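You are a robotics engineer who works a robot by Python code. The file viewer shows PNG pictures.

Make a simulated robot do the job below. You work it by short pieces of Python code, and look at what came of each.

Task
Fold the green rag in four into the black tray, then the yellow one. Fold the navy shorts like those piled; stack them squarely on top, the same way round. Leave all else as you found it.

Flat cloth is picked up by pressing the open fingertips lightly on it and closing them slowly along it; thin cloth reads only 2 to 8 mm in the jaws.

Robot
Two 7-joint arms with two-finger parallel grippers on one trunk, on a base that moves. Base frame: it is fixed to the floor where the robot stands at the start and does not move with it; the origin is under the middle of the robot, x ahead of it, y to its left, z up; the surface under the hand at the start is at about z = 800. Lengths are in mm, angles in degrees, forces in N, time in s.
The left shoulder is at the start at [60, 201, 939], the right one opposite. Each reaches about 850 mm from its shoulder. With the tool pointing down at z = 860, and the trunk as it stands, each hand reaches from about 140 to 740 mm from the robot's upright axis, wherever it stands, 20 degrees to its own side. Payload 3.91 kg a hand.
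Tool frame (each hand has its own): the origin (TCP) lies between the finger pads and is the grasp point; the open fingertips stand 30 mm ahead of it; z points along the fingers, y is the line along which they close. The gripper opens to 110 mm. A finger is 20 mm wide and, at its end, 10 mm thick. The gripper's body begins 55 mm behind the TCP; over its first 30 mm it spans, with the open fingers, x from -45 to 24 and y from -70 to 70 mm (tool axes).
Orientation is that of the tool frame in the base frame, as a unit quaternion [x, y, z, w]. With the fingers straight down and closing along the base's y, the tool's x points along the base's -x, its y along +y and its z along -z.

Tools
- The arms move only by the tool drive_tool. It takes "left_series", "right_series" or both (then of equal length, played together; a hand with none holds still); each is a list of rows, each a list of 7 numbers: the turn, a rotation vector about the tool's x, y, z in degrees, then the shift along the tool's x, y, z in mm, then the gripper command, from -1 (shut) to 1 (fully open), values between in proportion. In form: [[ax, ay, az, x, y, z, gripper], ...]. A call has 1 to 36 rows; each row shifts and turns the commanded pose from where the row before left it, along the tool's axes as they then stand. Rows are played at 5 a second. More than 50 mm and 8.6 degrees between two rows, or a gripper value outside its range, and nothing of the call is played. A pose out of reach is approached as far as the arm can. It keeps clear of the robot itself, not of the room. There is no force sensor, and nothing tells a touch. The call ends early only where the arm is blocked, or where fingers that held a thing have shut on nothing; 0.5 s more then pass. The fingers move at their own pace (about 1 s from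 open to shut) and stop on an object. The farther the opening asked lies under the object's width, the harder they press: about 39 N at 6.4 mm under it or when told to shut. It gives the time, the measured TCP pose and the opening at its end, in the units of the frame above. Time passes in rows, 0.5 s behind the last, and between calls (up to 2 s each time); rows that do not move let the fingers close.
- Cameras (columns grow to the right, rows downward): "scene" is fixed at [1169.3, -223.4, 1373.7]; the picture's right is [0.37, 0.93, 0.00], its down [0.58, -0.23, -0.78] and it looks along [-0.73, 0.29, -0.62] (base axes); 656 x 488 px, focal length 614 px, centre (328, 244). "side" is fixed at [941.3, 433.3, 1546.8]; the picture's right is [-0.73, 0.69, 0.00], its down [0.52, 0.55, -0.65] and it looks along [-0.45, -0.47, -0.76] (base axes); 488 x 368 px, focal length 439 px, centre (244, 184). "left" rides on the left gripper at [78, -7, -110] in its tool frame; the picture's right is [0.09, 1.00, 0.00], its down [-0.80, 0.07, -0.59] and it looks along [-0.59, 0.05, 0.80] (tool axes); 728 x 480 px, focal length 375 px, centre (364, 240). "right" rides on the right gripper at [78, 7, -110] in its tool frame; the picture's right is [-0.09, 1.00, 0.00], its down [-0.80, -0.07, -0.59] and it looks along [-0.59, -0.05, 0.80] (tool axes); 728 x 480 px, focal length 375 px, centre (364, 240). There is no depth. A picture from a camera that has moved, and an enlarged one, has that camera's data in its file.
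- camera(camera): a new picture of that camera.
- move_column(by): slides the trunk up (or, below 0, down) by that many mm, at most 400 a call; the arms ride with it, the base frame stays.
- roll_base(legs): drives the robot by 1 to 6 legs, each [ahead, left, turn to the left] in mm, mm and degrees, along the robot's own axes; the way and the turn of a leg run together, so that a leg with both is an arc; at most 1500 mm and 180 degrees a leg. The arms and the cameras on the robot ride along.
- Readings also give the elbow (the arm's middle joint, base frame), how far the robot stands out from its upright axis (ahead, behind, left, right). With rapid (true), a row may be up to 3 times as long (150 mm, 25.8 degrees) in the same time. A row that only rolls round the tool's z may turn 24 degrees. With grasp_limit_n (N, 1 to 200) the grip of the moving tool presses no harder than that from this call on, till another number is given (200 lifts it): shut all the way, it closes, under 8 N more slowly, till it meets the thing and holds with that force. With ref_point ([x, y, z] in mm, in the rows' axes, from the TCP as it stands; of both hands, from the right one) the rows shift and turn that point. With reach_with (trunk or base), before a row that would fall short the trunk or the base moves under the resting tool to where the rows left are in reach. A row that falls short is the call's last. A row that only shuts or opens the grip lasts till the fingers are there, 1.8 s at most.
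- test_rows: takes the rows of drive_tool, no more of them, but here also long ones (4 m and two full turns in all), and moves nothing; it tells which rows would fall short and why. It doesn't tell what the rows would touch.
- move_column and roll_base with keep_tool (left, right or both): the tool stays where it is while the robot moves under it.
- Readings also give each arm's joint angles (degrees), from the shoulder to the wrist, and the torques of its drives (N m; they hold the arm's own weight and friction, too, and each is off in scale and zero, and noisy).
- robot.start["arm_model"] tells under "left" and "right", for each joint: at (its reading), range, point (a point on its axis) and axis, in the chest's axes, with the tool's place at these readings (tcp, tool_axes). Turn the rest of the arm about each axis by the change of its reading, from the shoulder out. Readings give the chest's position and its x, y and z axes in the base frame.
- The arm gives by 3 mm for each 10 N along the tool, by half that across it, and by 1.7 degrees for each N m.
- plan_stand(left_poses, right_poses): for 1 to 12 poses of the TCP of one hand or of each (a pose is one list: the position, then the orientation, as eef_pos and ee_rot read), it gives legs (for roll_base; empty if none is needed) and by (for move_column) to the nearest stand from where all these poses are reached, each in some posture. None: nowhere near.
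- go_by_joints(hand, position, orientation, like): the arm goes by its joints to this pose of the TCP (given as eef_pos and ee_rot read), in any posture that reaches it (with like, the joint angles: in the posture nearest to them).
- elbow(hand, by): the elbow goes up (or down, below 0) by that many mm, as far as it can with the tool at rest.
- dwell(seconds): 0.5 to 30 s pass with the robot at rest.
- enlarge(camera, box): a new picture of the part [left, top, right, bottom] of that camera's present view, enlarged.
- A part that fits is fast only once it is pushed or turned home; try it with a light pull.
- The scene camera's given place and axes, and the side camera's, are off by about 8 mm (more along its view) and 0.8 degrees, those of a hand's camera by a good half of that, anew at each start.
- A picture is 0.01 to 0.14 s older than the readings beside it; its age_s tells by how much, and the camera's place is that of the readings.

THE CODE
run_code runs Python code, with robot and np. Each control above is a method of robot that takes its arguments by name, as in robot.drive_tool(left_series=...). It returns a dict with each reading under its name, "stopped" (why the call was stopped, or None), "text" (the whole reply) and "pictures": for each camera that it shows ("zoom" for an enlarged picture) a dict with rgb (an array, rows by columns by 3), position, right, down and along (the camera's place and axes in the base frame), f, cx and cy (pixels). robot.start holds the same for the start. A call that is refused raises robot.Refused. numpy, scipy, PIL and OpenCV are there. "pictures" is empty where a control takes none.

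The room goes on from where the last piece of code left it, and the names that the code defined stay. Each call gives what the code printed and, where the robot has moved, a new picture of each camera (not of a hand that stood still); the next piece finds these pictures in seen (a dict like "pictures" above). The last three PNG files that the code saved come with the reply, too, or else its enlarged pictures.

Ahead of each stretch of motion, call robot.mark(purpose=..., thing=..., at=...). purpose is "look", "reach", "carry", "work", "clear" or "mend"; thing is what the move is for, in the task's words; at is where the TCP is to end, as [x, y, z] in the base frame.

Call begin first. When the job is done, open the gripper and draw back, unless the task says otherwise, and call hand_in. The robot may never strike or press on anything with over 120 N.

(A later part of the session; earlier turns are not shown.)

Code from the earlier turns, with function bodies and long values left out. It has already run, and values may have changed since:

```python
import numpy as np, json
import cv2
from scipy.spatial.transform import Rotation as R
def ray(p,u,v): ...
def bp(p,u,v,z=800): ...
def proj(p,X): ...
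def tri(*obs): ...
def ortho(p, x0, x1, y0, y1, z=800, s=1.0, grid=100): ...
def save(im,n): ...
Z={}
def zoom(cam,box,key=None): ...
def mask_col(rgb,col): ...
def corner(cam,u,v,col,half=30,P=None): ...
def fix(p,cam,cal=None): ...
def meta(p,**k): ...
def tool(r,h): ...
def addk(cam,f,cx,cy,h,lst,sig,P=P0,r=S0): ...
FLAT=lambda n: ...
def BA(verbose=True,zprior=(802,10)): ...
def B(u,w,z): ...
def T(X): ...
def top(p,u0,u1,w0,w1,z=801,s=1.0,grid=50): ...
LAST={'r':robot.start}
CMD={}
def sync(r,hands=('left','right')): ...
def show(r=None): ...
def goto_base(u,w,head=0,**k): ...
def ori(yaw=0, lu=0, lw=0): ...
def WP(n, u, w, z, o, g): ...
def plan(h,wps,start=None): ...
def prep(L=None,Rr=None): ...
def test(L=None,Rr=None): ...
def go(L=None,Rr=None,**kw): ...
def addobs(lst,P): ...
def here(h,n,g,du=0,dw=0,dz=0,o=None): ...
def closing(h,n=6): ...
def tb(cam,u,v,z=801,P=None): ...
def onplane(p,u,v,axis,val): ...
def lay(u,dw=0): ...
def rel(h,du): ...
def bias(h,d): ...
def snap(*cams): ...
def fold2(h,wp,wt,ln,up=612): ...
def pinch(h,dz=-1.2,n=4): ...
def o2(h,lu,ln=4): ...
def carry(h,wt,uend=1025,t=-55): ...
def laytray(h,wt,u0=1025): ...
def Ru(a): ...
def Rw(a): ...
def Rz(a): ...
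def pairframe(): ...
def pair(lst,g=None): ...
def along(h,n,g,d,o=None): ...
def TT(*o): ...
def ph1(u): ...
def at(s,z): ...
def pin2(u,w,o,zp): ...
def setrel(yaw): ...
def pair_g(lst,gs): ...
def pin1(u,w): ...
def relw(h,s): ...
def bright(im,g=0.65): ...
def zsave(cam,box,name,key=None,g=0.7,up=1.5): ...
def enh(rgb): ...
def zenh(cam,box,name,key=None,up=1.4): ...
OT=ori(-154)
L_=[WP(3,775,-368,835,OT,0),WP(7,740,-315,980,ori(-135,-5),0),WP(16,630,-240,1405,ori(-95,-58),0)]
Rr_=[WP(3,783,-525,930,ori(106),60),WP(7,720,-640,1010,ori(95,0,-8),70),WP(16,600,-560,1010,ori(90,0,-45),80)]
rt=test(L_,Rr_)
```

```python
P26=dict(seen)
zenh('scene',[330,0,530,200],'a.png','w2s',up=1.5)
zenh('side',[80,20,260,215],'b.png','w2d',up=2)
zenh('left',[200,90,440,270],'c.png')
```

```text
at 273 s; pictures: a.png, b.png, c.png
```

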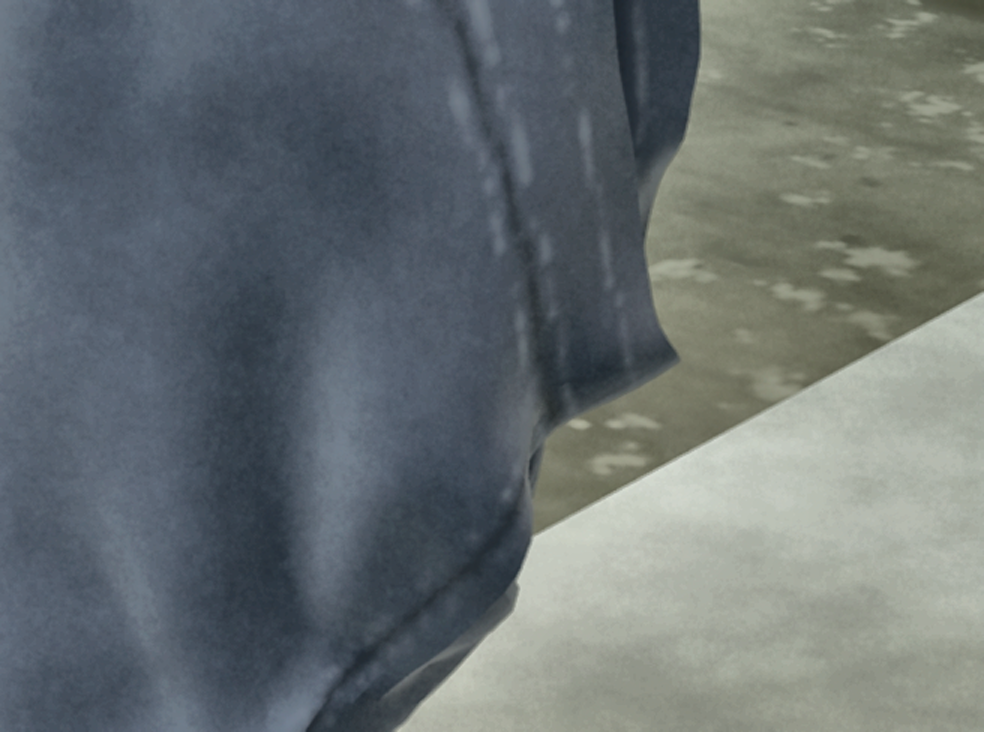

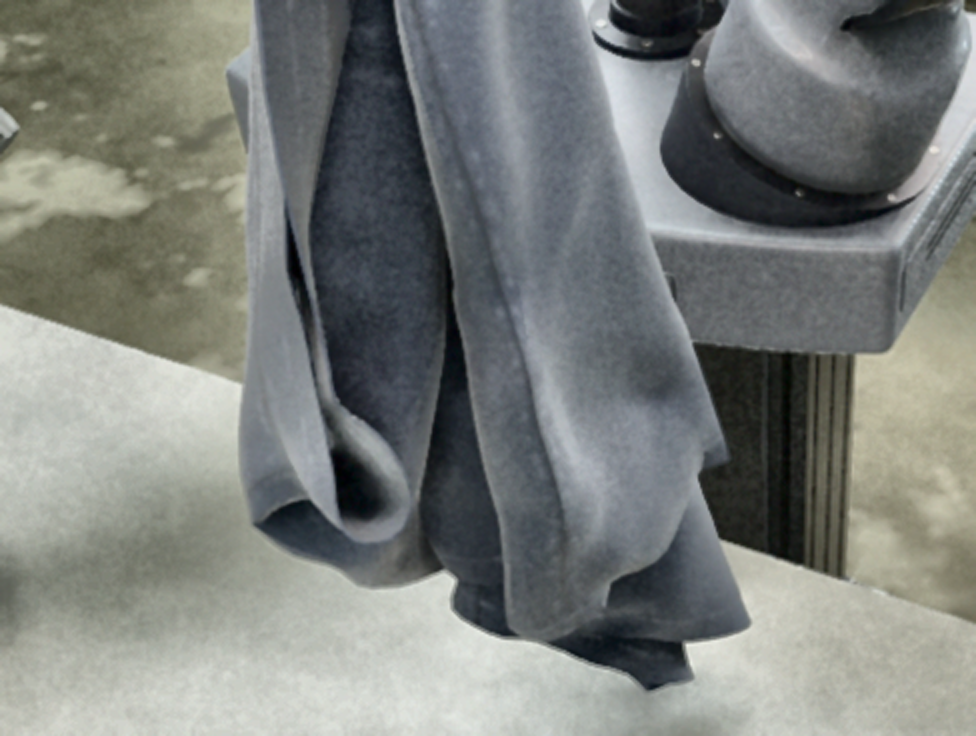

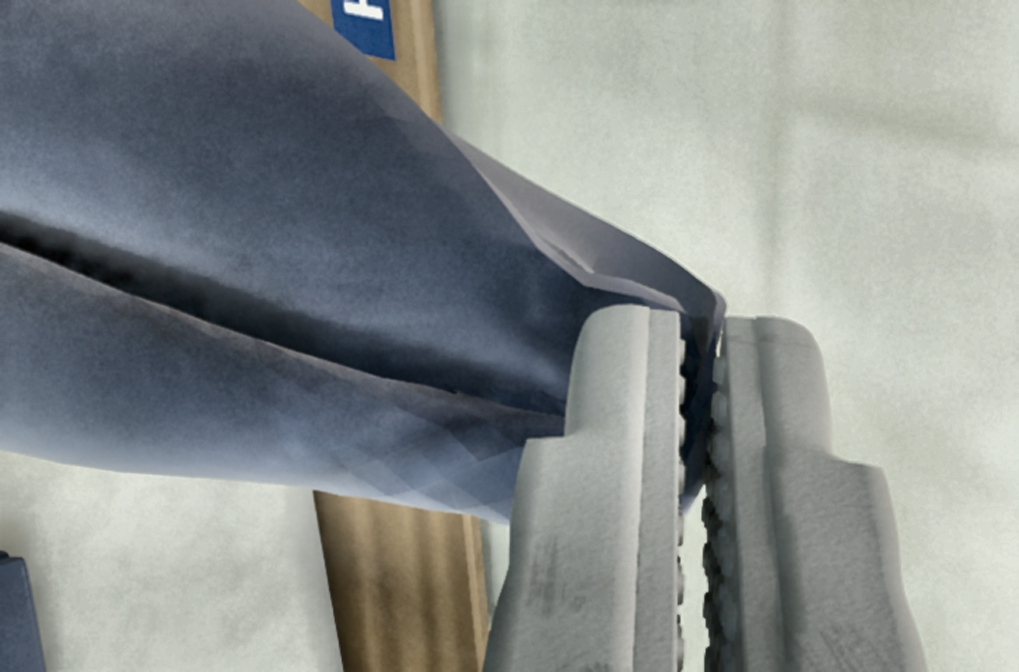

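```python
import inspect
show()
P27=snap('scene','side','left','right')
print(P27.keys())
```

```text
t 268.6 stopped: None base [325.7, -326.0, 21.9] chest z 1139.3
left tip [ 630.3 -238.8 1484. ] err [0. 0. 0.] ang 0.0 w 3.4 q [64.1, 13.2, 125.5, 77.6, -66.8, 84.1, -55.1] tq [-3.21, -9.1, 1.83, -7.16, -0.81, -1.48, -0.02]
right tip [ 600.7 -559.8 1089.1] err [0. 0. 0.] ang 0.0 w 79.0 q [45.7, 23.9, 46.4, 106.3, 9.1, 57.7, -96.7] tq [-2.24, -11.64, 4.35, -5.24, 0.57, 0.19, 0.03]
dict_keys(['scene', 'side', 'left', 'right'])
at 276 s; pictures: none, as the robot has not moved
```

```python
save(cv2.resize(bright(P27['scene']['rgb'],0.75),None,fx=1.6,fy=1.6,interpolation=cv2.INTER_CUBIC),'a.png')
save(cv2.resize(bright(P27['side']['rgb'],0.75),None,fx=2,fy=2,interpolation=cv2.INTER_CUBIC),'b.png')
save(cv2.resize(bright(P27['right']['rgb'],0.7),None,fx=1.5,fy=1.5,interpolation=cv2.INTER_CUBIC),'c.png')
for k in ('w2s','w2d'): print(k,Z[k]['rgb'].shape,Z[k]['f'],Z[k]['cx'],Z[k]['cy'])
```

```text
w2s (488, 656, 3) 1498.5 79.1 595.4
w2d (368, 488, 3) 828.9 383.7 309.5
at 276 s; pictures: a.png, b.png, c.png
```

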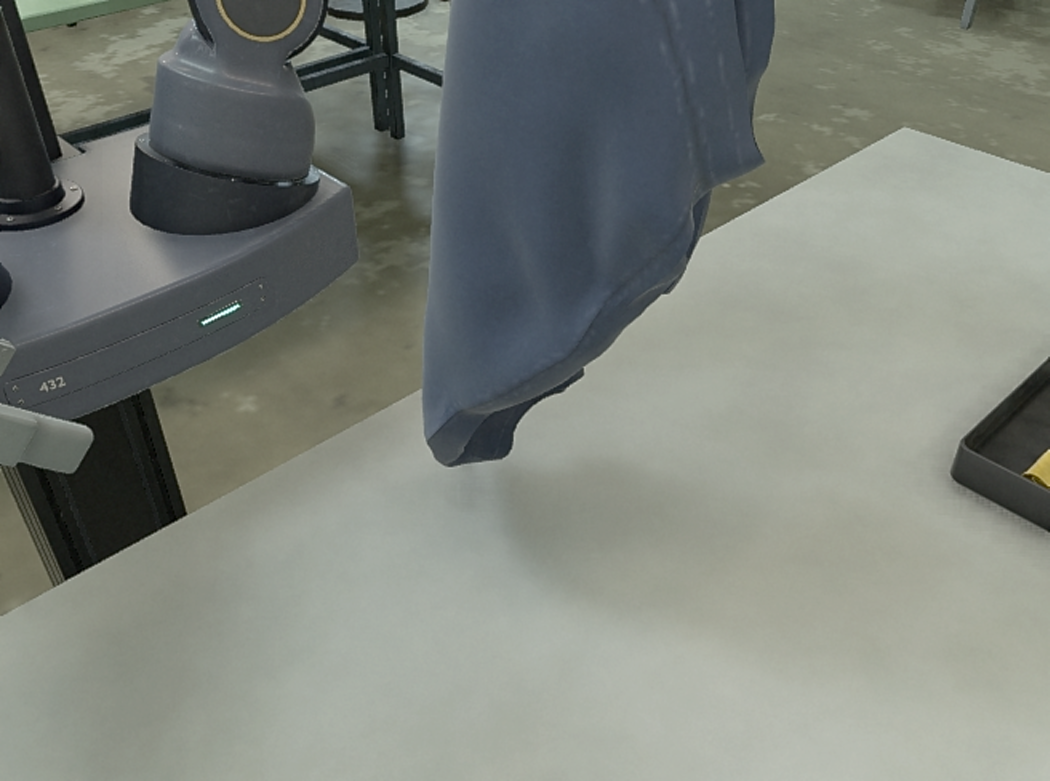

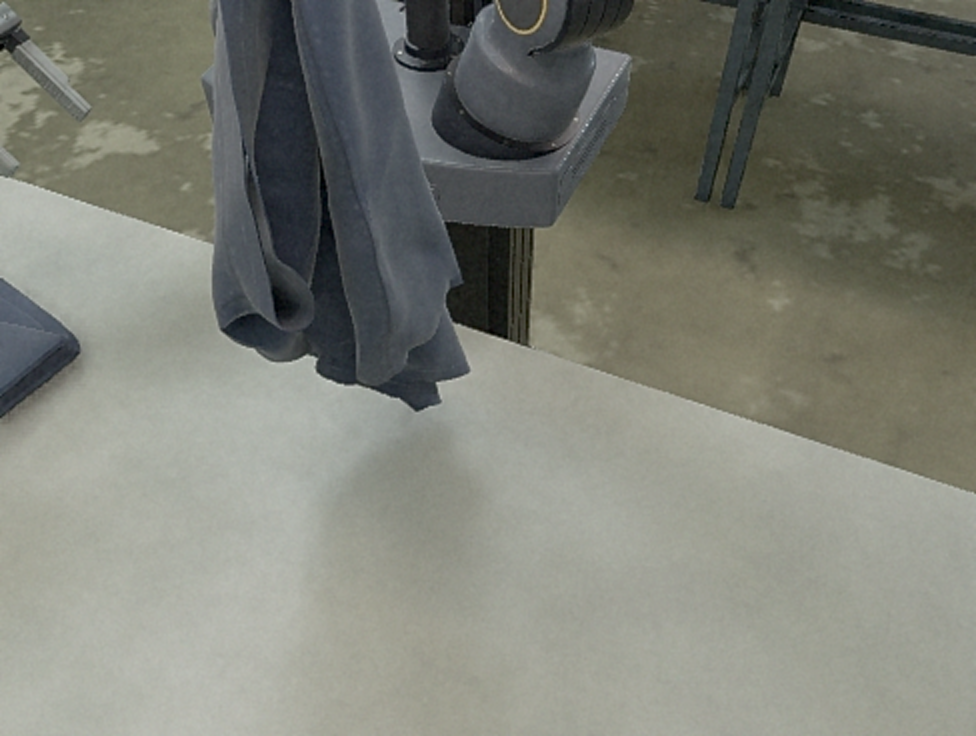

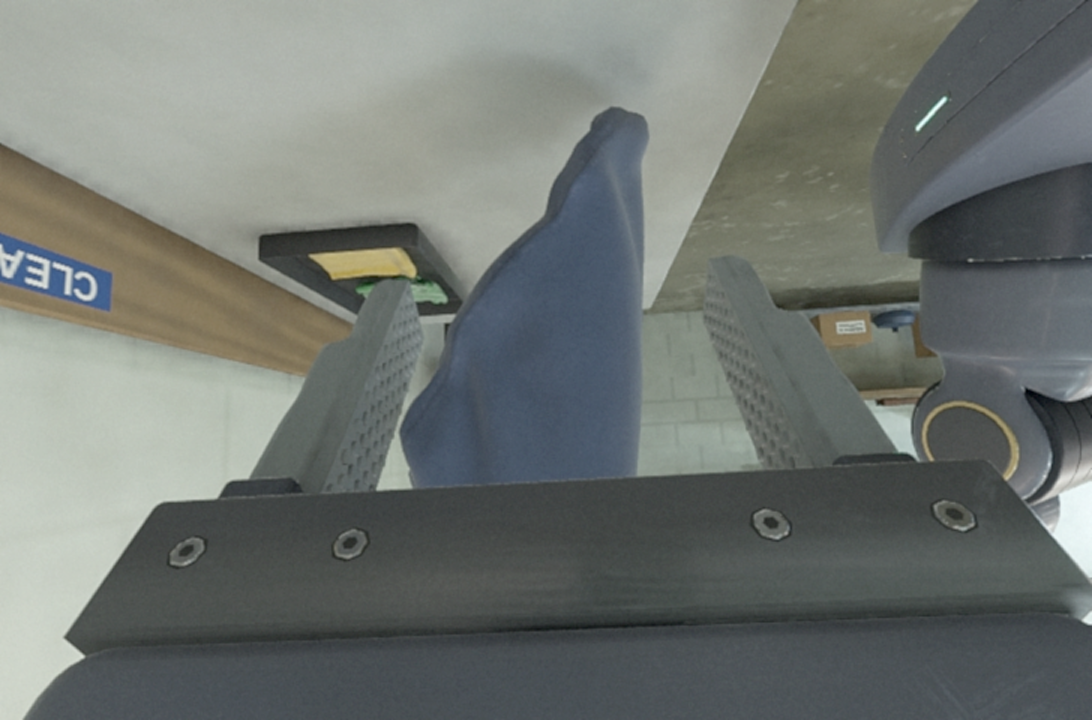

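```python
zenh('scene',[380,0,520,140],'a.png','w3s',up=1.8)
zenh('side',[85,80,205,200],'b.png','w3d',up=2.2)
save(cv2.resize(bright(P27['left']['rgb'],0.7),None,fx=1.5,fy=1.5,interpolation=cv2.INTER_CUBIC),'c.png')
for k in ('w3s','w3d'): print(k,Z[k]['rgb'].shape,Z[k]['f'],Z[k]['cx'],Z[k]['cy'])
```

```text
w3s (488, 656, 3) 2140.7 -97.3 850.5
w3d (368, 488, 3) 1347.0 547.6 318.9
at 279 s; pictures: a.png, b.png, c.png
```

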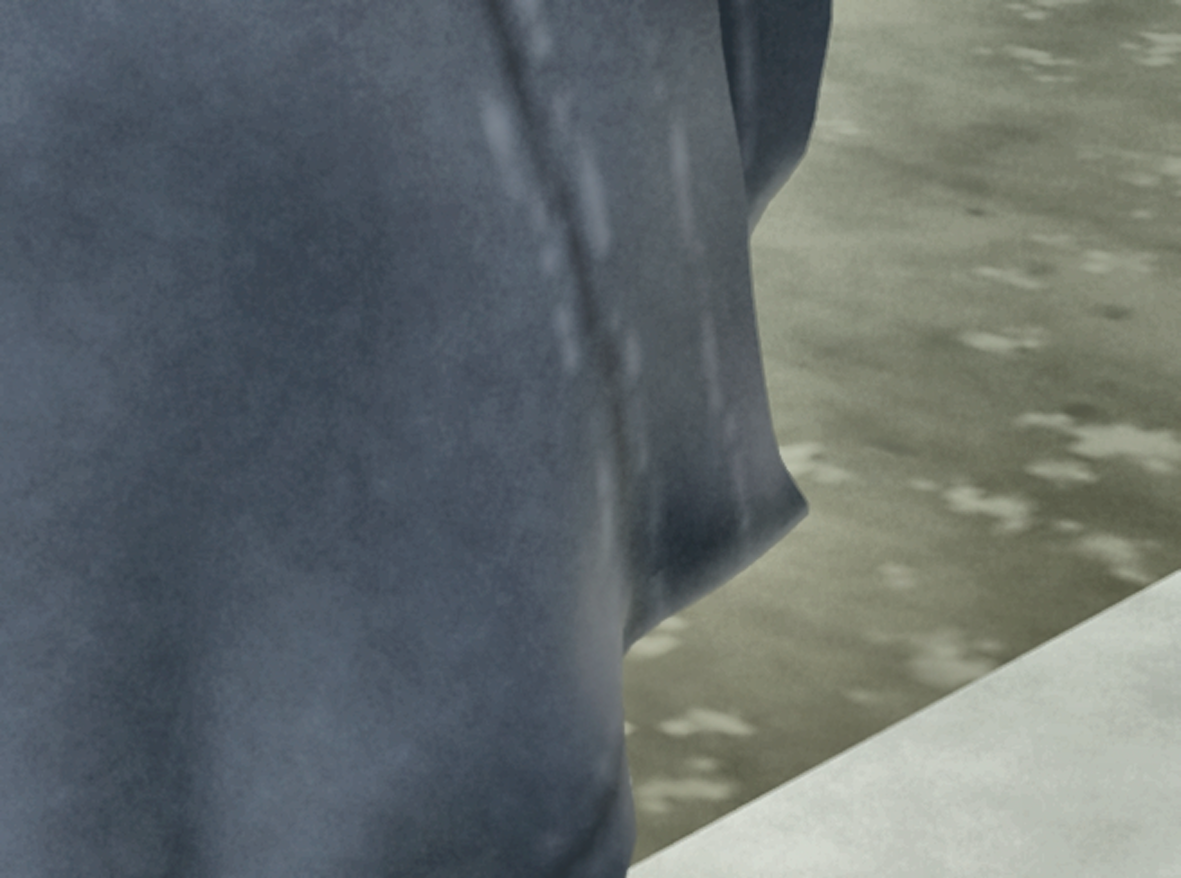

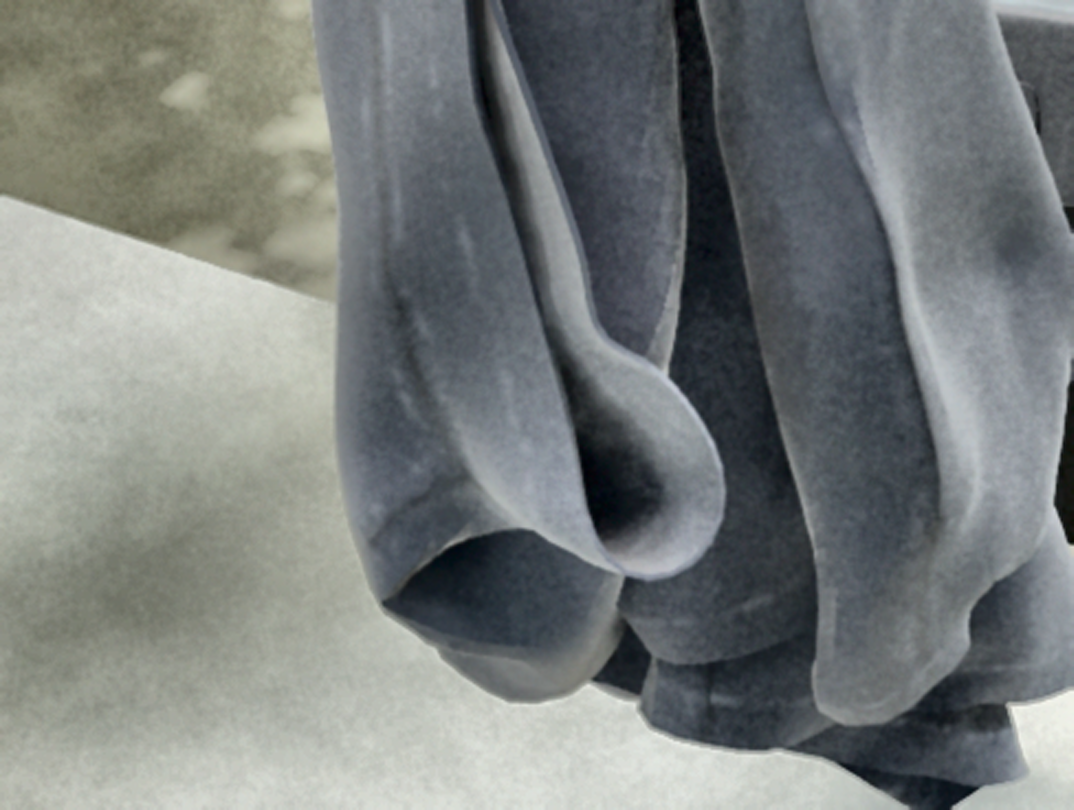

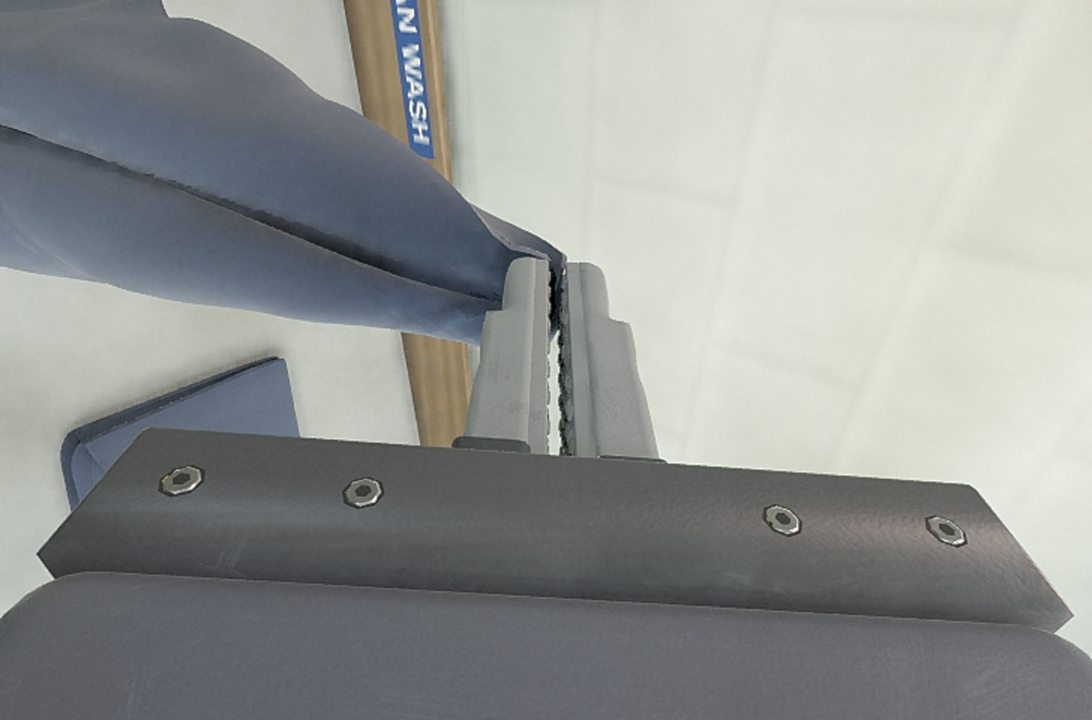

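```python
S=fix(Z['w3s'],'scene');D=fix(Z['w3d'],'side')
def proj(p,X):
    d=np.array(X)-np.array(p['position']);z=d@np.array(p['along'])
    return np.array([p['cx']+p['f']*(d@np.array(p['right']))/z,p['cy']+p['f']*(d@np.array(p['down']))/z])
def epi(pa,pts,upa,pb,upb,name,rng=(350,800)):
    im=cv2.resize(enh(bright(pb['rgb'],0.75)),None,fx=upb,fy=upb,interpolation=cv2.INTER_CUBIC)
    cols=[(255,0,0),(0,255,0),(255,255,0),(0,255,255),(255,0,255),(255,128,0)]
    for i,(u,v) in enumerate(pts):
        o,d=ray(pa,u/upa,v/upa);d=d/np.linalg.norm(d)
        for s in range(rng[0],rng[1],10):
            X=o+d*s;q=proj(pb,X)*upb
            if 0<=q[0]<im.shape[1] and 0<=q[1]<im.shape[0]:
                cv2.circle(im,(int(q[0]),int(q[1])),2,cols[i%6],-1)
                if s%50==0: cv2.putText(im,str(s),(int(q[0])+3,int(q[1])-3),0,0.4,cols[i%6],1)
    save(im,name)
pts=[(808,510),(625,650),(780,458),(750,240),(722,20),(600,340)]
epi(S,pts,1.8,D,2.2,'a.png')
for u,v in pts:
    o,d=ray(S,u/1.8,v/1.8);d=d/np.linalg.norm(d)
    print((u,v),[ (s,T(o+d*s).round(0).tolist()) for s in (500,550,600)])
```

```text
(808, 510) [(500, [772.0, -247.0, 1187.0]), (550, [748.0, -208.0, 1167.0]), (600, [724.0, -169.0, 1148.0])]
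(625, 650) [(500, [760.0, -264.0, 1169.0]), (550, [735.0, -226.0, 1149.0]), (600, [709.0, -189.0, 1128.0])]
(780, 458) [(500, [767.0, -248.0, 1192.0]), (550, [743.0, -209.0, 1173.0]), (600, [718.0, -169.0, 1155.0])]
(750, 240) [(500, [756.0, -245.0, 1215.0]), (550, [731.0, -205.0, 1199.0]), (600, [705.0, -165.0, 1182.0])]
(722, 20) [(500, [746.0, -242.0, 1238.0]), (550, [720.0, -202.0, 1224.0]), (600, [693.0, -163.0, 1210.0])]
(600, 340) [(500, [745.0, -257.0, 1203.0]), (550, [719.0, -219.0, 1185.0]), (600, [692.0, -180.0, 1168.0])]
at 279 s; pictures: a.png
```

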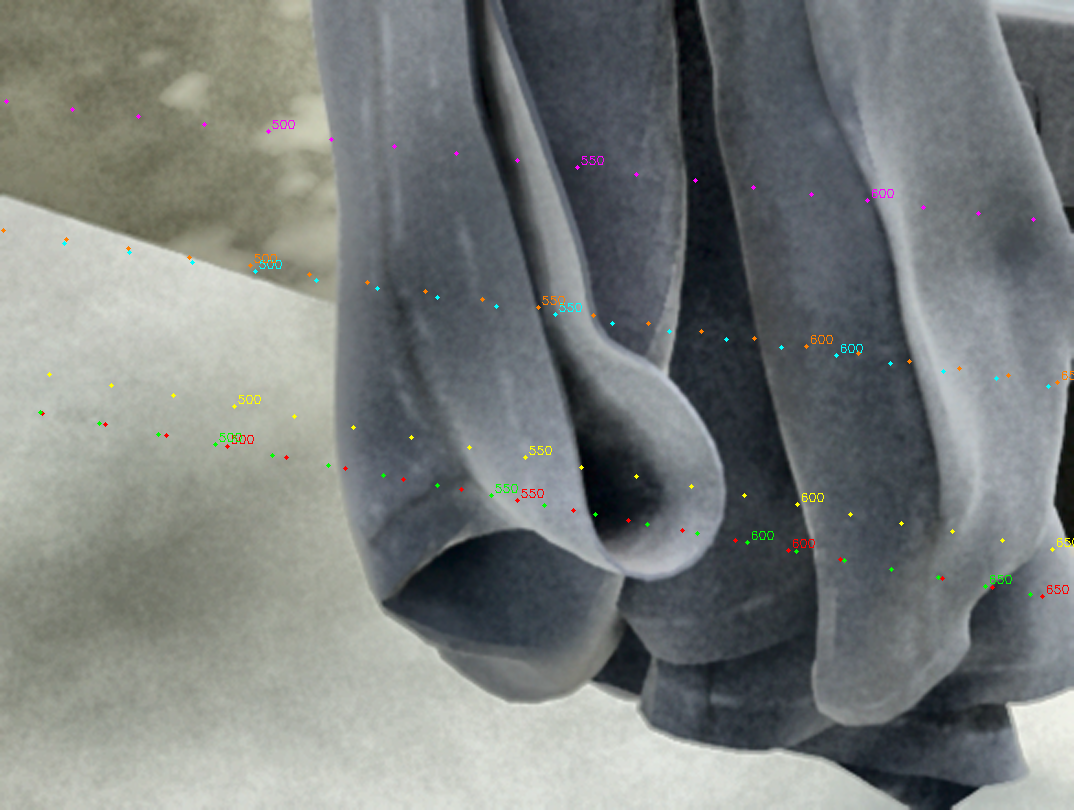

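```python
zenh('left',[300,120,440,260],'a.png','lp',up=1.8)
am=robot.start['arm_model']
import json
print(json.dumps(am['left'])[:2500])
r=LAST['r'];print([k for k in r.keys()])
print(r['chest position'],r['left_elbow'] if 'left_elbow' in r else None)
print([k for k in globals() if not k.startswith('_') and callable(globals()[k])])
```

```text
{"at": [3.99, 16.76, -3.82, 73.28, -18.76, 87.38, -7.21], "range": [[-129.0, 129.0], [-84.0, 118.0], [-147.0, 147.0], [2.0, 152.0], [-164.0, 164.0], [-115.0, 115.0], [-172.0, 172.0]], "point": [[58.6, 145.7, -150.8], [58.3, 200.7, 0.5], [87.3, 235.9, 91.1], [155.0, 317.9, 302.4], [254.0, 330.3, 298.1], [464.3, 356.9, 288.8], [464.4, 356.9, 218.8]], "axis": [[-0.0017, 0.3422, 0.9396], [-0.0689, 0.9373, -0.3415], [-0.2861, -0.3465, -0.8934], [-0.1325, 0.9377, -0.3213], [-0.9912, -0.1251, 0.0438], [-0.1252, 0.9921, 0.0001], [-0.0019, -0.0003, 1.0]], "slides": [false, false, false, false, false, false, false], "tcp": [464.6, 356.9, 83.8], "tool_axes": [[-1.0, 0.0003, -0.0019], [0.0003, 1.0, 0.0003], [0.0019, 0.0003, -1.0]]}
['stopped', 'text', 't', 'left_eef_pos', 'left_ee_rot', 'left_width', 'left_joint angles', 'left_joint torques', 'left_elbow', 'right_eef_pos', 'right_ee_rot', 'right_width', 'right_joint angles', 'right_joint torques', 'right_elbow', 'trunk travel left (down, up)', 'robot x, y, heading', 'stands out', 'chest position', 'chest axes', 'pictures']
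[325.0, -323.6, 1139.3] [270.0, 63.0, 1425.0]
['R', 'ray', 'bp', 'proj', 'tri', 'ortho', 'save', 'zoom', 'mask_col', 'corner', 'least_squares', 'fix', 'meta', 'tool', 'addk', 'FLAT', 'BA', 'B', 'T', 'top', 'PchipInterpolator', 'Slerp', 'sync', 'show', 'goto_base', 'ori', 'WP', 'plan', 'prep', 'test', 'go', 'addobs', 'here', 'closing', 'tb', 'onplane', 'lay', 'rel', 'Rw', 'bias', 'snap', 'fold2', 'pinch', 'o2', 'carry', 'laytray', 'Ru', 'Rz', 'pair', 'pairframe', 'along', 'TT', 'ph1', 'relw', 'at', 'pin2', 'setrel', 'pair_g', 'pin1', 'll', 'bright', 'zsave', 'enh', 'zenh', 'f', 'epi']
at 281 s; pictures: a.png
```

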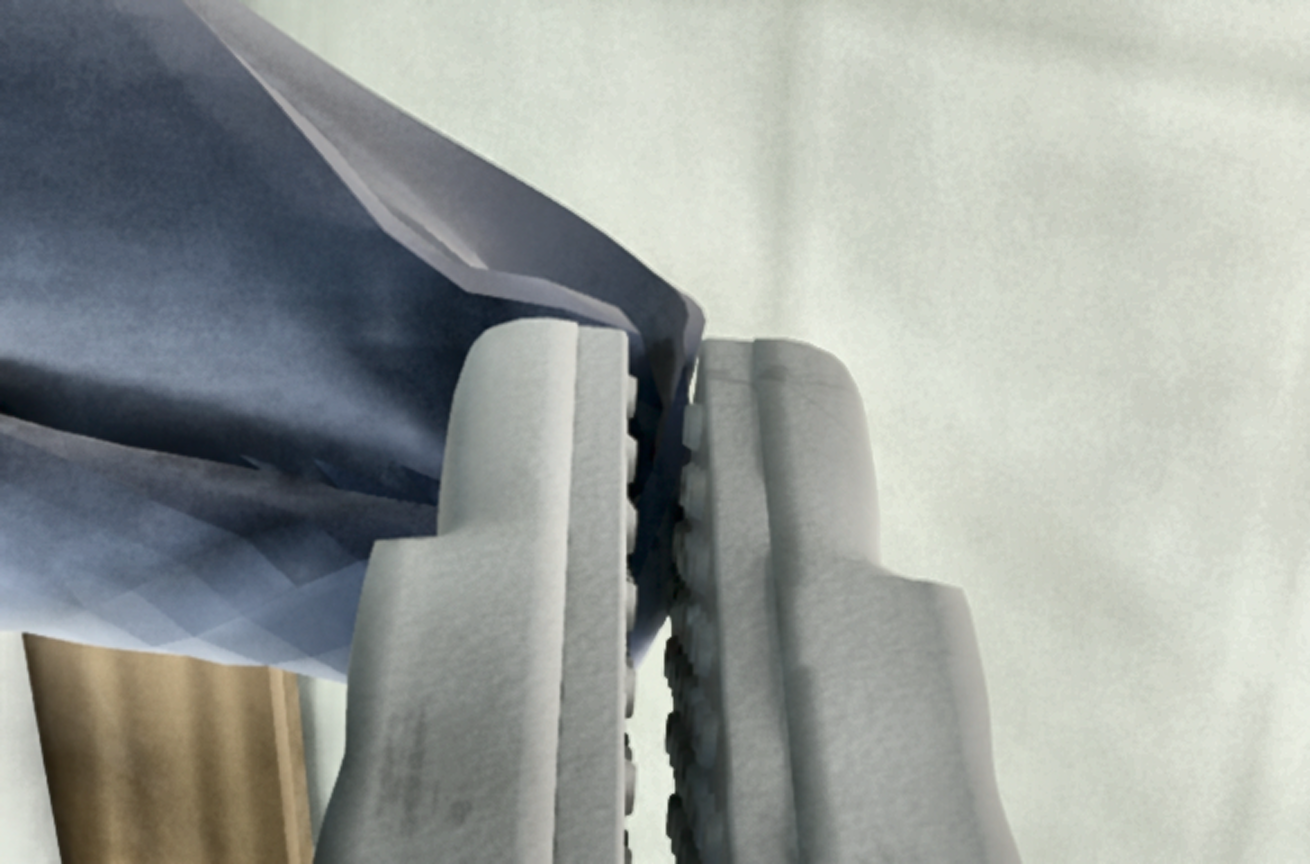

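```python
oL0=CMD['left'][1].copy()
def fk(h,q):
    m=am[h];pts=[np.array(p,float) for p in m['point']];ax=[np.array(a,float) for a in m['axis']]
    Rm=np.eye(3);t=np.zeros(3);out=[]
    for i in range(7):
        out.append(Rm@pts[i]+t)
        Ri=R.from_rotvec(np.radians(q[i]-m['at'][i])*ax[i]/np.linalg.norm(ax[i])).as_matrix()
        t=Rm@(pts[i]-Ri@pts[i])+t;Rm=Rm@Ri
    return Rm@np.array(m['tcp'])+t,Rm@np.array(m['tool_axes']).T,out
def fkw(h,q,r=None):
    r=r or LAST['r'];A=np.array(r['chest axes']).T;c=np.array(r['chest position'])
    p,Rm,out=fk(h,q);return c+A@p,A@Rm,[c+A@o for o in out]
for h in('left','right'):
    p,Rm,o=fkw(h,LAST['r'][h+'_joint angles']);print(h,(p-CMD[h][0]).round(1),np.degrees(R.from_matrix(Rm.T@CMD[h][1]).magnitude()).round(1),[T(x).round(0).tolist() for x in o])
for a,(u,w) in [(-110,(580,-400)),(-125,(580,-400)),(-140,(560,-400)),(-140,(540,-330))]:
    L=[WP(6,630+(u-630)*k/4,-239+(w+239)*k/4,1484,Rz(a*k/4)@oL0,0) for k in (1,2,3,4)]
    print(a,u,w);test(L,None)
```

```text
left [-1.7 -1.6  1.2] 0.2 [[241.0, -275.0, 988.0], [241.0, -220.0, 1140.0], [251.0, -167.0, 1225.0], [275.0, -42.0, 1425.0], [324.0, -106.0, 1484.0], [429.0, -241.0, 1610.0], [488.0, -240.0, 1573.0]]
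right [-1.4 -1.1  0.8] 0.2 [[241.0, -568.0, 988.0], [241.0, -623.0, 1139.0], [269.0, -682.0, 1216.0], [336.0, -821.0, 1396.0], [420.0, -791.0, 1351.0], [598.0, -726.0, 1257.0], [599.0, -677.0, 1207.0]]
-110 580 -400
left 24 rows; max step 7.3 max turn 4.6
every row is in reach
-125 580 -400
left 24 rows; max step 7.9 max turn 5.2
left hand would fall short: row 23, 24 (row 23: joint 6 at its end (1 is at the shoulder); short by 7.0 mm and 4.0 degrees; no clear posture reaches the last pose from here; it does with the base 100.0 mm ahead and 0.0 to the left; it does with the tool turned by [-6.0, -15.0, 25.0] degrees about the base axes; with reach_with the robot looks for a place from which the rows are in reach)
-140 560 -400
left 24 rows; max step 8.7 max turn 5.8
left hand would fall short: row 21, 22, 23, 24 (row 21: joint 6 at its end (1 is at the shoulder); short by 7.0 mm and 5.0 degrees; no clear posture reaches the last pose from here; it does with the base 200.0 mm ahead and 0.0 to the left; it does with the tool turned by [-10.0, -13.0, 25.0] degrees about the base axes; with reach_with the robot looks for a place from which the rows are in reach)
-140 540 -330
left 24 rows; max step 6.0 max turn 5.8
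left hand would fall short: row 20, 21, 22, 23, 24 (row 20: joint 6 at its end (1 is at the shoulder); short by 4.0 mm and 5.0 degrees; no clear posture reaches the last pose from here; it does with the base 200.0 mm ahead and 0.0 to the left; it does with the tool turned by [-10.0, -13.0, 25.0] degrees about the base axes; with reach_with the robot looks for a place from which the rows are in reach)
at 284 s; pictures: scene, side
```

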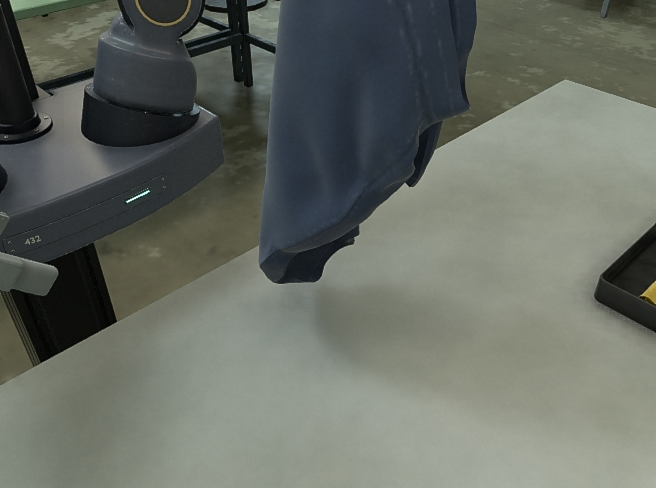

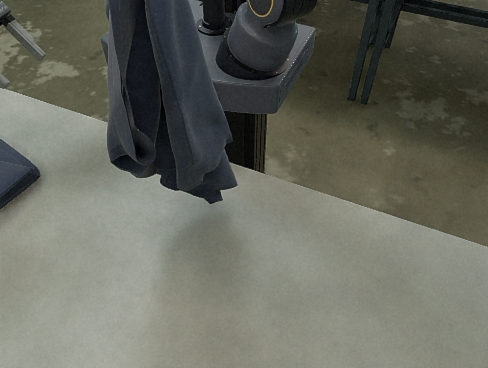

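```python
def roll(o,a): return o@R.from_rotvec([0,0,np.radians(a)]).as_matrix()
def oR(az,tilt=0,rl=0):
    # right hand: fingers point to azimuth az (0=+u, 90=+w), tilt below horizontal, camera underneath
    return roll(Rz(az-90)@ori(90,0,-(90-tilt)),rl)
for a,ro,(u,w) in [(-105,50,(610,-320)),(-105,50,(600,-350))]:
    L=[WP(5,630+(u-630)*s,-239+(w+239)*s,1484,roll(Rz(a*k/4)@oL0,ro*k/4),0) for k,s in zip((1,2,3,4),(.2,.52,.84,1))]
    Rr=[WP(20,625,-580,1180,oR(112,12),80)]
    print(a,u,w);test(L,Rr)
```

```text
-105 610 -320
left 20 rows; max step 4.7 max turn 6.9
right 20 rows; max step 4.6 max turn 2.0
left hand would fall short: row 19, 20 (row 19: joint 6, 7 at its end (1 is at the shoulder); short by 2.0 mm and 4.0 degrees; no clear posture reaches the last pose from here; it does with the base 100.0 mm ahead and 0.0 to the left; it does with the tool turned by [-2.0, -8.0, 12.0] degrees about the base axes; with reach_with the robot looks for a place from which the rows are in reach)
-105 600 -350
left 20 rows; max step 6.7 max turn 6.9
right 20 rows; max step 4.6 max turn 2.0
left hand would fall short: row 20 (row 20: joint 6, 7 at its end (1 is at the shoulder); short by 3.0 mm and 6.0 degrees; another posture of the arm reaches the last pose; with reach_with the robot looks for a place from which the rows are in reach)
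at 287 s; pictures: scene, side
```

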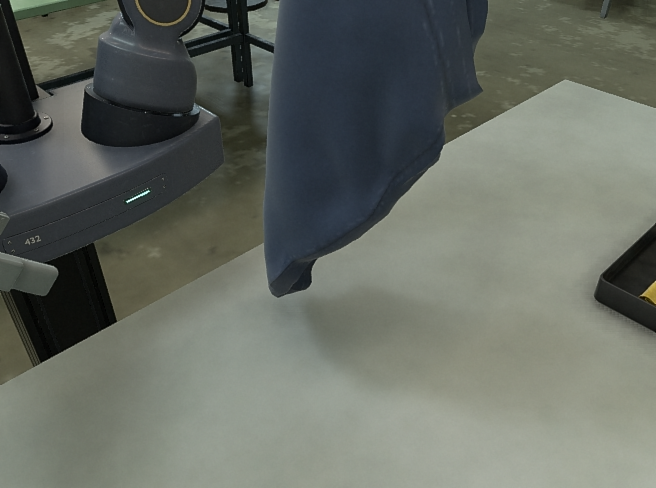

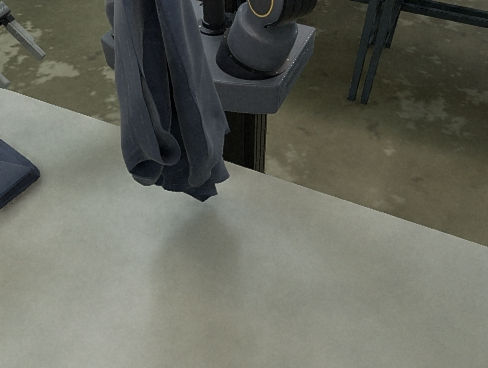

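```python
ims=[]
for i in range(8):
    r=robot.camera(camera='scene');p=r['pictures']['scene']
    ims.append(p['rgb'][0:330,230:530]);print(r.get('t'),r.get('left_width'),r['text'][:100].replace('\n',' '))
save(np.vstack([np.hstack(ims[:4]),np.hstack(ims[4:])]),'a.png')
```

```text
None None taken
None None taken
None None taken
None None taken
None None taken
None None taken
None None taken
None None taken
at 288 s; pictures: a.png
```

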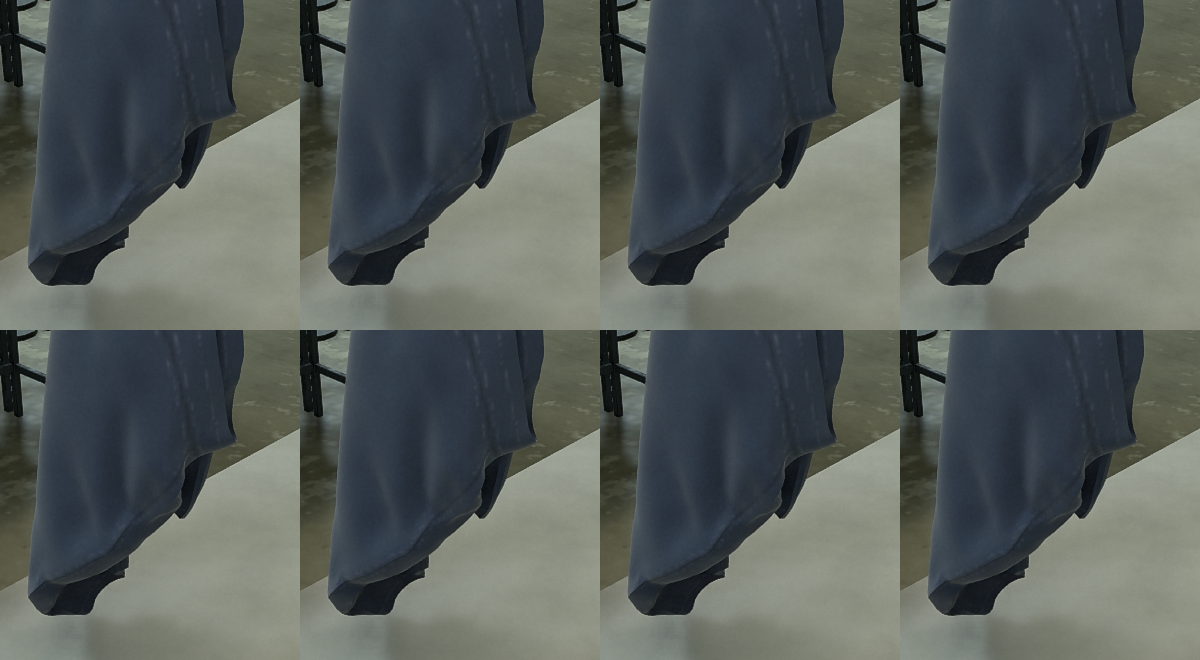

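```python
P=snap('scene','side','right')
def mark_pts(p,Xs,up=1.6,g=0.75):
    im=cv2.resize(bright(p['rgb'],g),None,fx=up,fy=up,interpolation=cv2.INTER_CUBIC)
    for X in Xs:
        q=(proj(p,X)+0.5)*up-0.5
        cv2.circle(im,(int(round(q[0])),int(round(q[1]))),2,(255,0,0),-1)
    return im
e,Rm=tool(LAST['r'],'right')
tips=[e+Rm@np.array([x,s*(39.5+y),30]) for s in(-1,1) for x in(-10,10) for y in (0,10)]
zs=fix(zoom('scene',[0,220,90,310]),'scene');zd=fix(zoom('side',[0,10,90,100]),'side')
save(np.hstack([mark_pts(zs,tips,1.0),cv2.resize(mark_pts(zd,tips,1.0),(656,488))]),'a.png')
save(mark_pts(fix(P['scene'],'scene'),[],1.5),'b.png');save(mark_pts(fix(P['side'],'side'),[],2),'c.png')
```

```text
at 288 s; pictures: a.png, b.png, c.png
```

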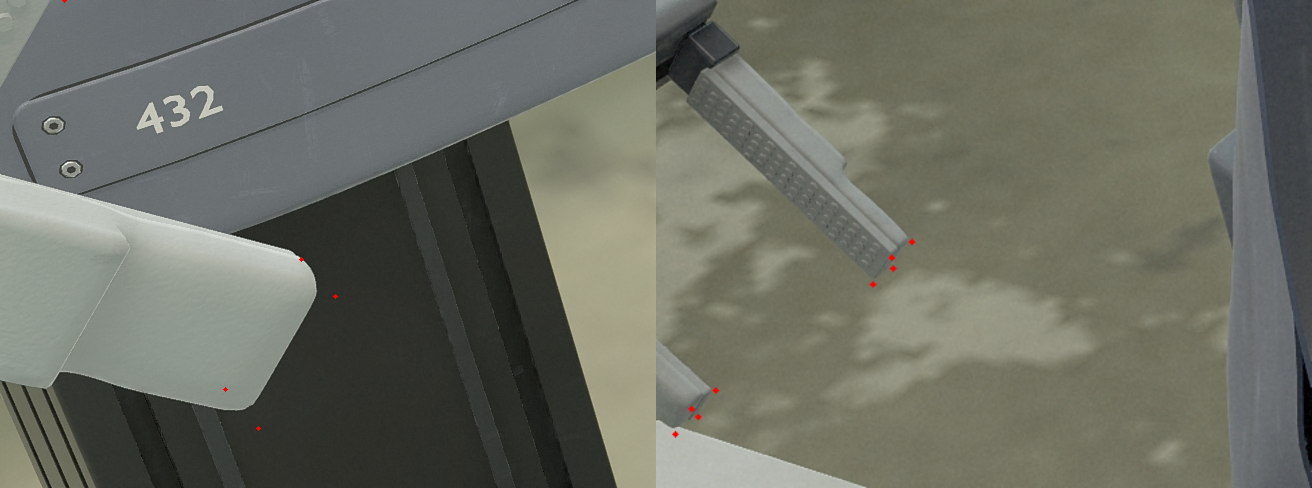

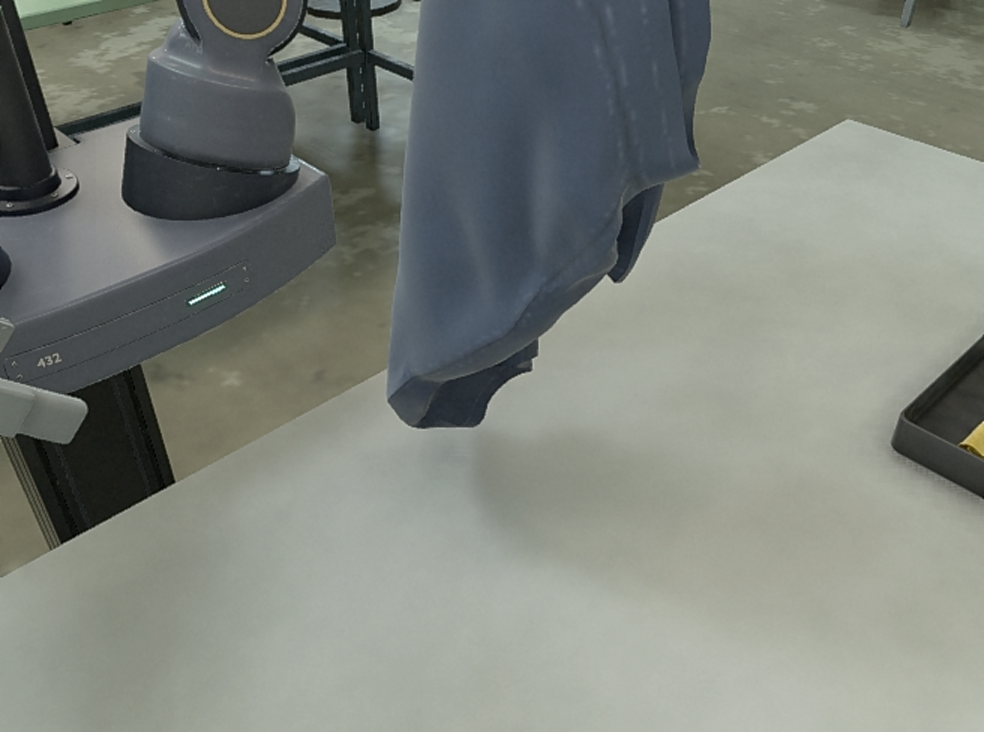

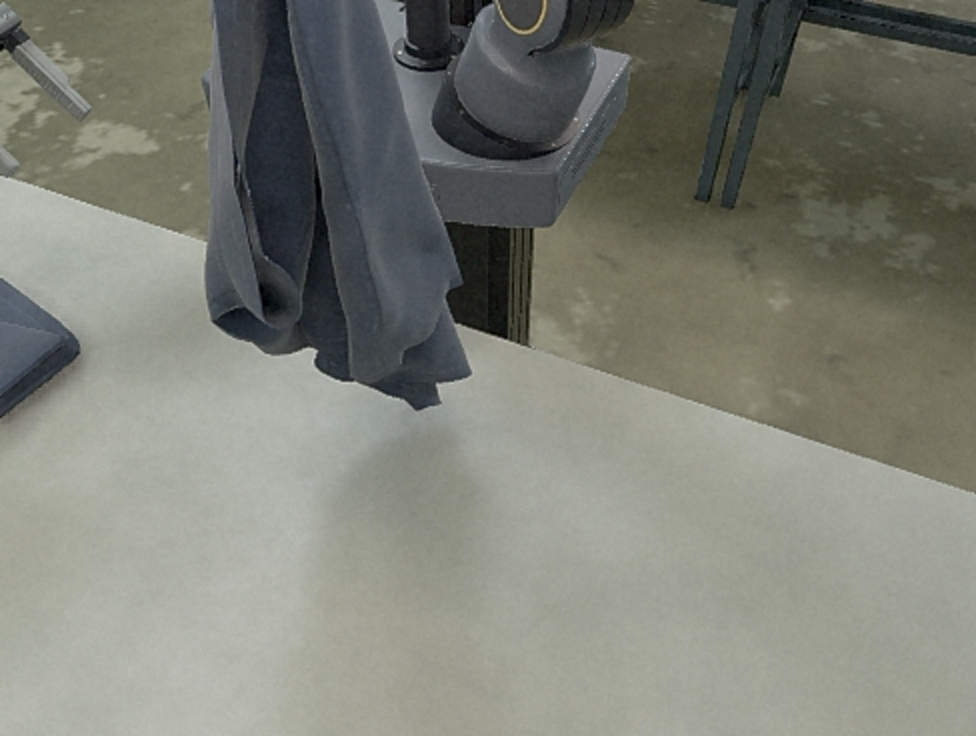

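```python
s_=fix(P['scene'],'scene');d_=fix(P['side'],'side')
for a in [(281,285),(300,285),(320,283)]:
    TT((s_,*a),(d_,211,205))
for a,ro,(u,w),zf in [(-108,30,(605,-350),1410),(-112,30,(600,-360),1410)]:
    L=[WP(5,630+(u-630)*s,-239+(w+239)*s,1484,roll(Rz(a*f)@oL0,ro*f),0) for f,s in zip((.16,.5,.84,1),(.16,.5,.84,1))]
    L+=[WP(3,u,w,1475,L[-1][2],0),WP(6,u,w,zf,L[-1][2],0)]
    Rr=[WP(29,630,-600,1120,oR(112,12),80)]
    print(a,u,w);test(L,Rr)
```

```text
[ 522.8 -250.9  802.3] [[6.9, 7.9], [1.2, -6.6]]
[ 543.2 -241.   818. ] [[2.9, 3.4], [0.6, -2.8]]
[ 564.8 -230.5  837. ] [[-0.7, -0.9], [-0.2, 0.7]]
-108 605 -350
left 29 rows; max step 15.4 max turn 8.6
right 29 rows; max step 2.3 max turn 1.4
every row is in reach
-112 600 -360
left 29 rows; max step 15.4 max turn 8.9
right 29 rows; max step 2.3 max turn 1.4
left hand would fall short: row 20, 21, 22, 23, 24 (row 20: joint 6, 7 at its end (1 is at the shoulder); short by 3.0 mm and 4.0 degrees; another posture of the arm reaches the last pose; with reach_with the robot looks for a place from which the rows are in reach)
at 288 s; pictures: scene, side
```

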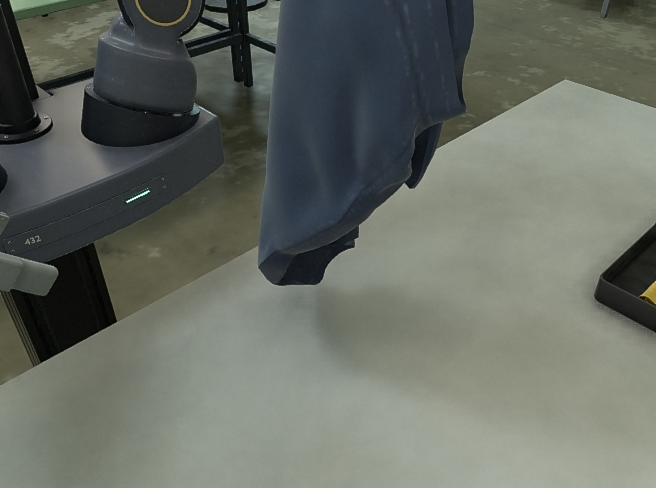

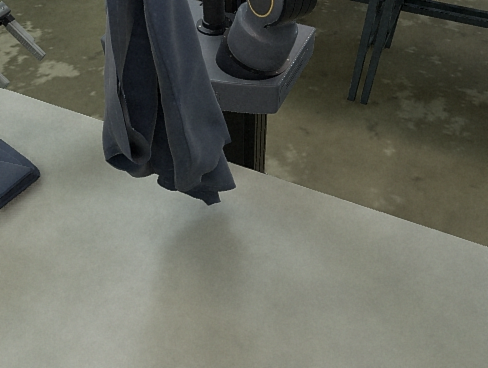

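```python
a,ro,u,w,zf=-108,30,605,-350,1400
L=[WP(6,630+(u-630)*s,-239+(w+239)*s,1484,roll(Rz(a*f)@oL0,ro*f),0) for f,s in zip((.16,.5,.84,1),(.16,.5,.84,1))]
L+=[WP(3,u,w,1472,L[-1][2],0),WP(7,u,w,zf,L[-1][2],0)]
Rr=[WP(34,622,-590,1100,oR(112,12),80)]
t=test(L,Rr)
if 'every row is in reach' in t['text']:
    robot.mark(purpose='carry',thing='navy shorts',at=list(map(float,B(u,w,zf+15))))
    r=go(L,Rr)
```

```text
left 34 rows; max step 14.1 max turn 7.2
right 34 rows; max step 1.6 max turn 1.2
every row is in reach
left 34 rows; max step 14.1 max turn 7.2
right 34 rows; max step 1.6 max turn 1.2
t 295.3 stopped: None base [325.7, -326.0, 21.9] chest z 1137.2
left tip [ 603.2 -351.  1400.7] err [-2.6 -0.7  0.6] ang 1.8 w 3.2 q [27.2, 45.6, 99.5, 56.9, -17.1, 100.0, -172.4] tq [-5.71, -20.0, 3.2, -3.42, 1.33, -1.42, -0.03]
right tip [ 621.6 -590.5 1101. ] err [-0.4 -0.6  0.8] ang 0.4 w 79.0 q [47.7, 53.2, 49.0, 79.9, 13.8, 92.2, -111.6] tq [-4.07, -15.53, 5.71, -3.33, 0.85, 0.34, 0.05]
at 295 s; pictures: scene, right, left, side
```

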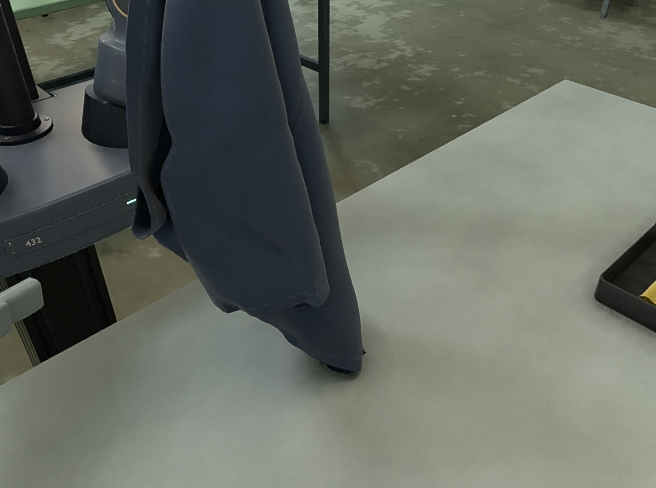

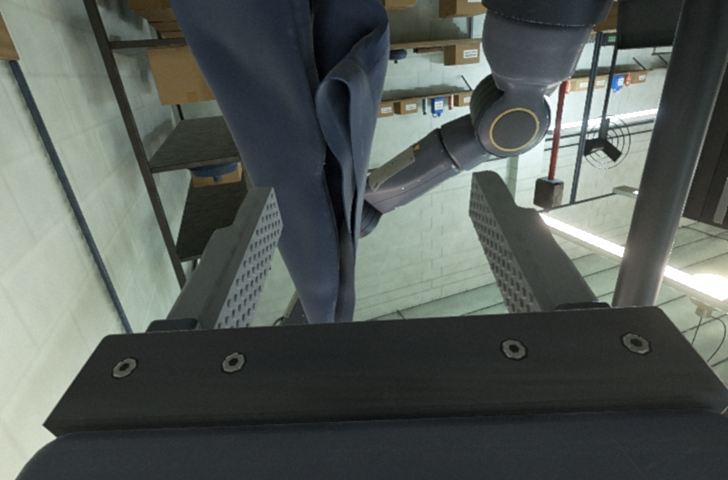

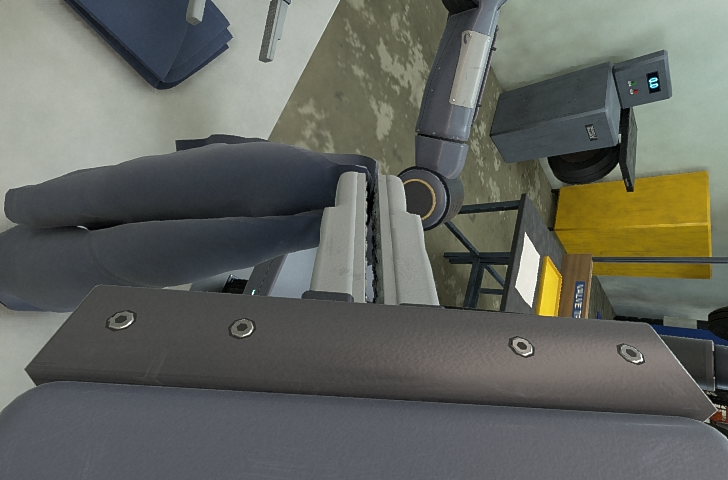

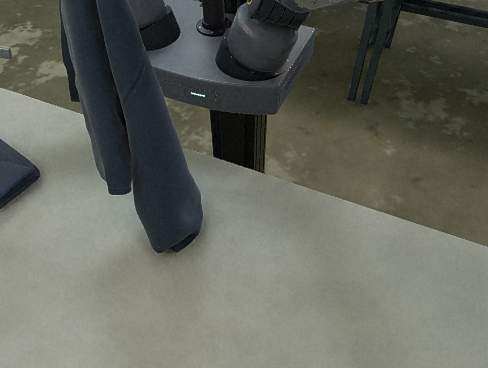

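```python
zenh('scene',[90,130,210,270],'a.png','w4s',up=1.6)
zenh('right',[270,30,430,230],'b.png','w4r',up=1.6)
P28=snap('scene','right','side')
print(np.abs(P28['scene']['rgb'].astype(int)-seen['scene']['rgb']).mean())
save(np.hstack([P28['right']['rgb'][:300,200:450],seen['right']['rgb'][:300,200:450]]),'c.png')
```

```text
1.2876599360255898
at 297 s; pictures: a.png, b.png, c.png
```

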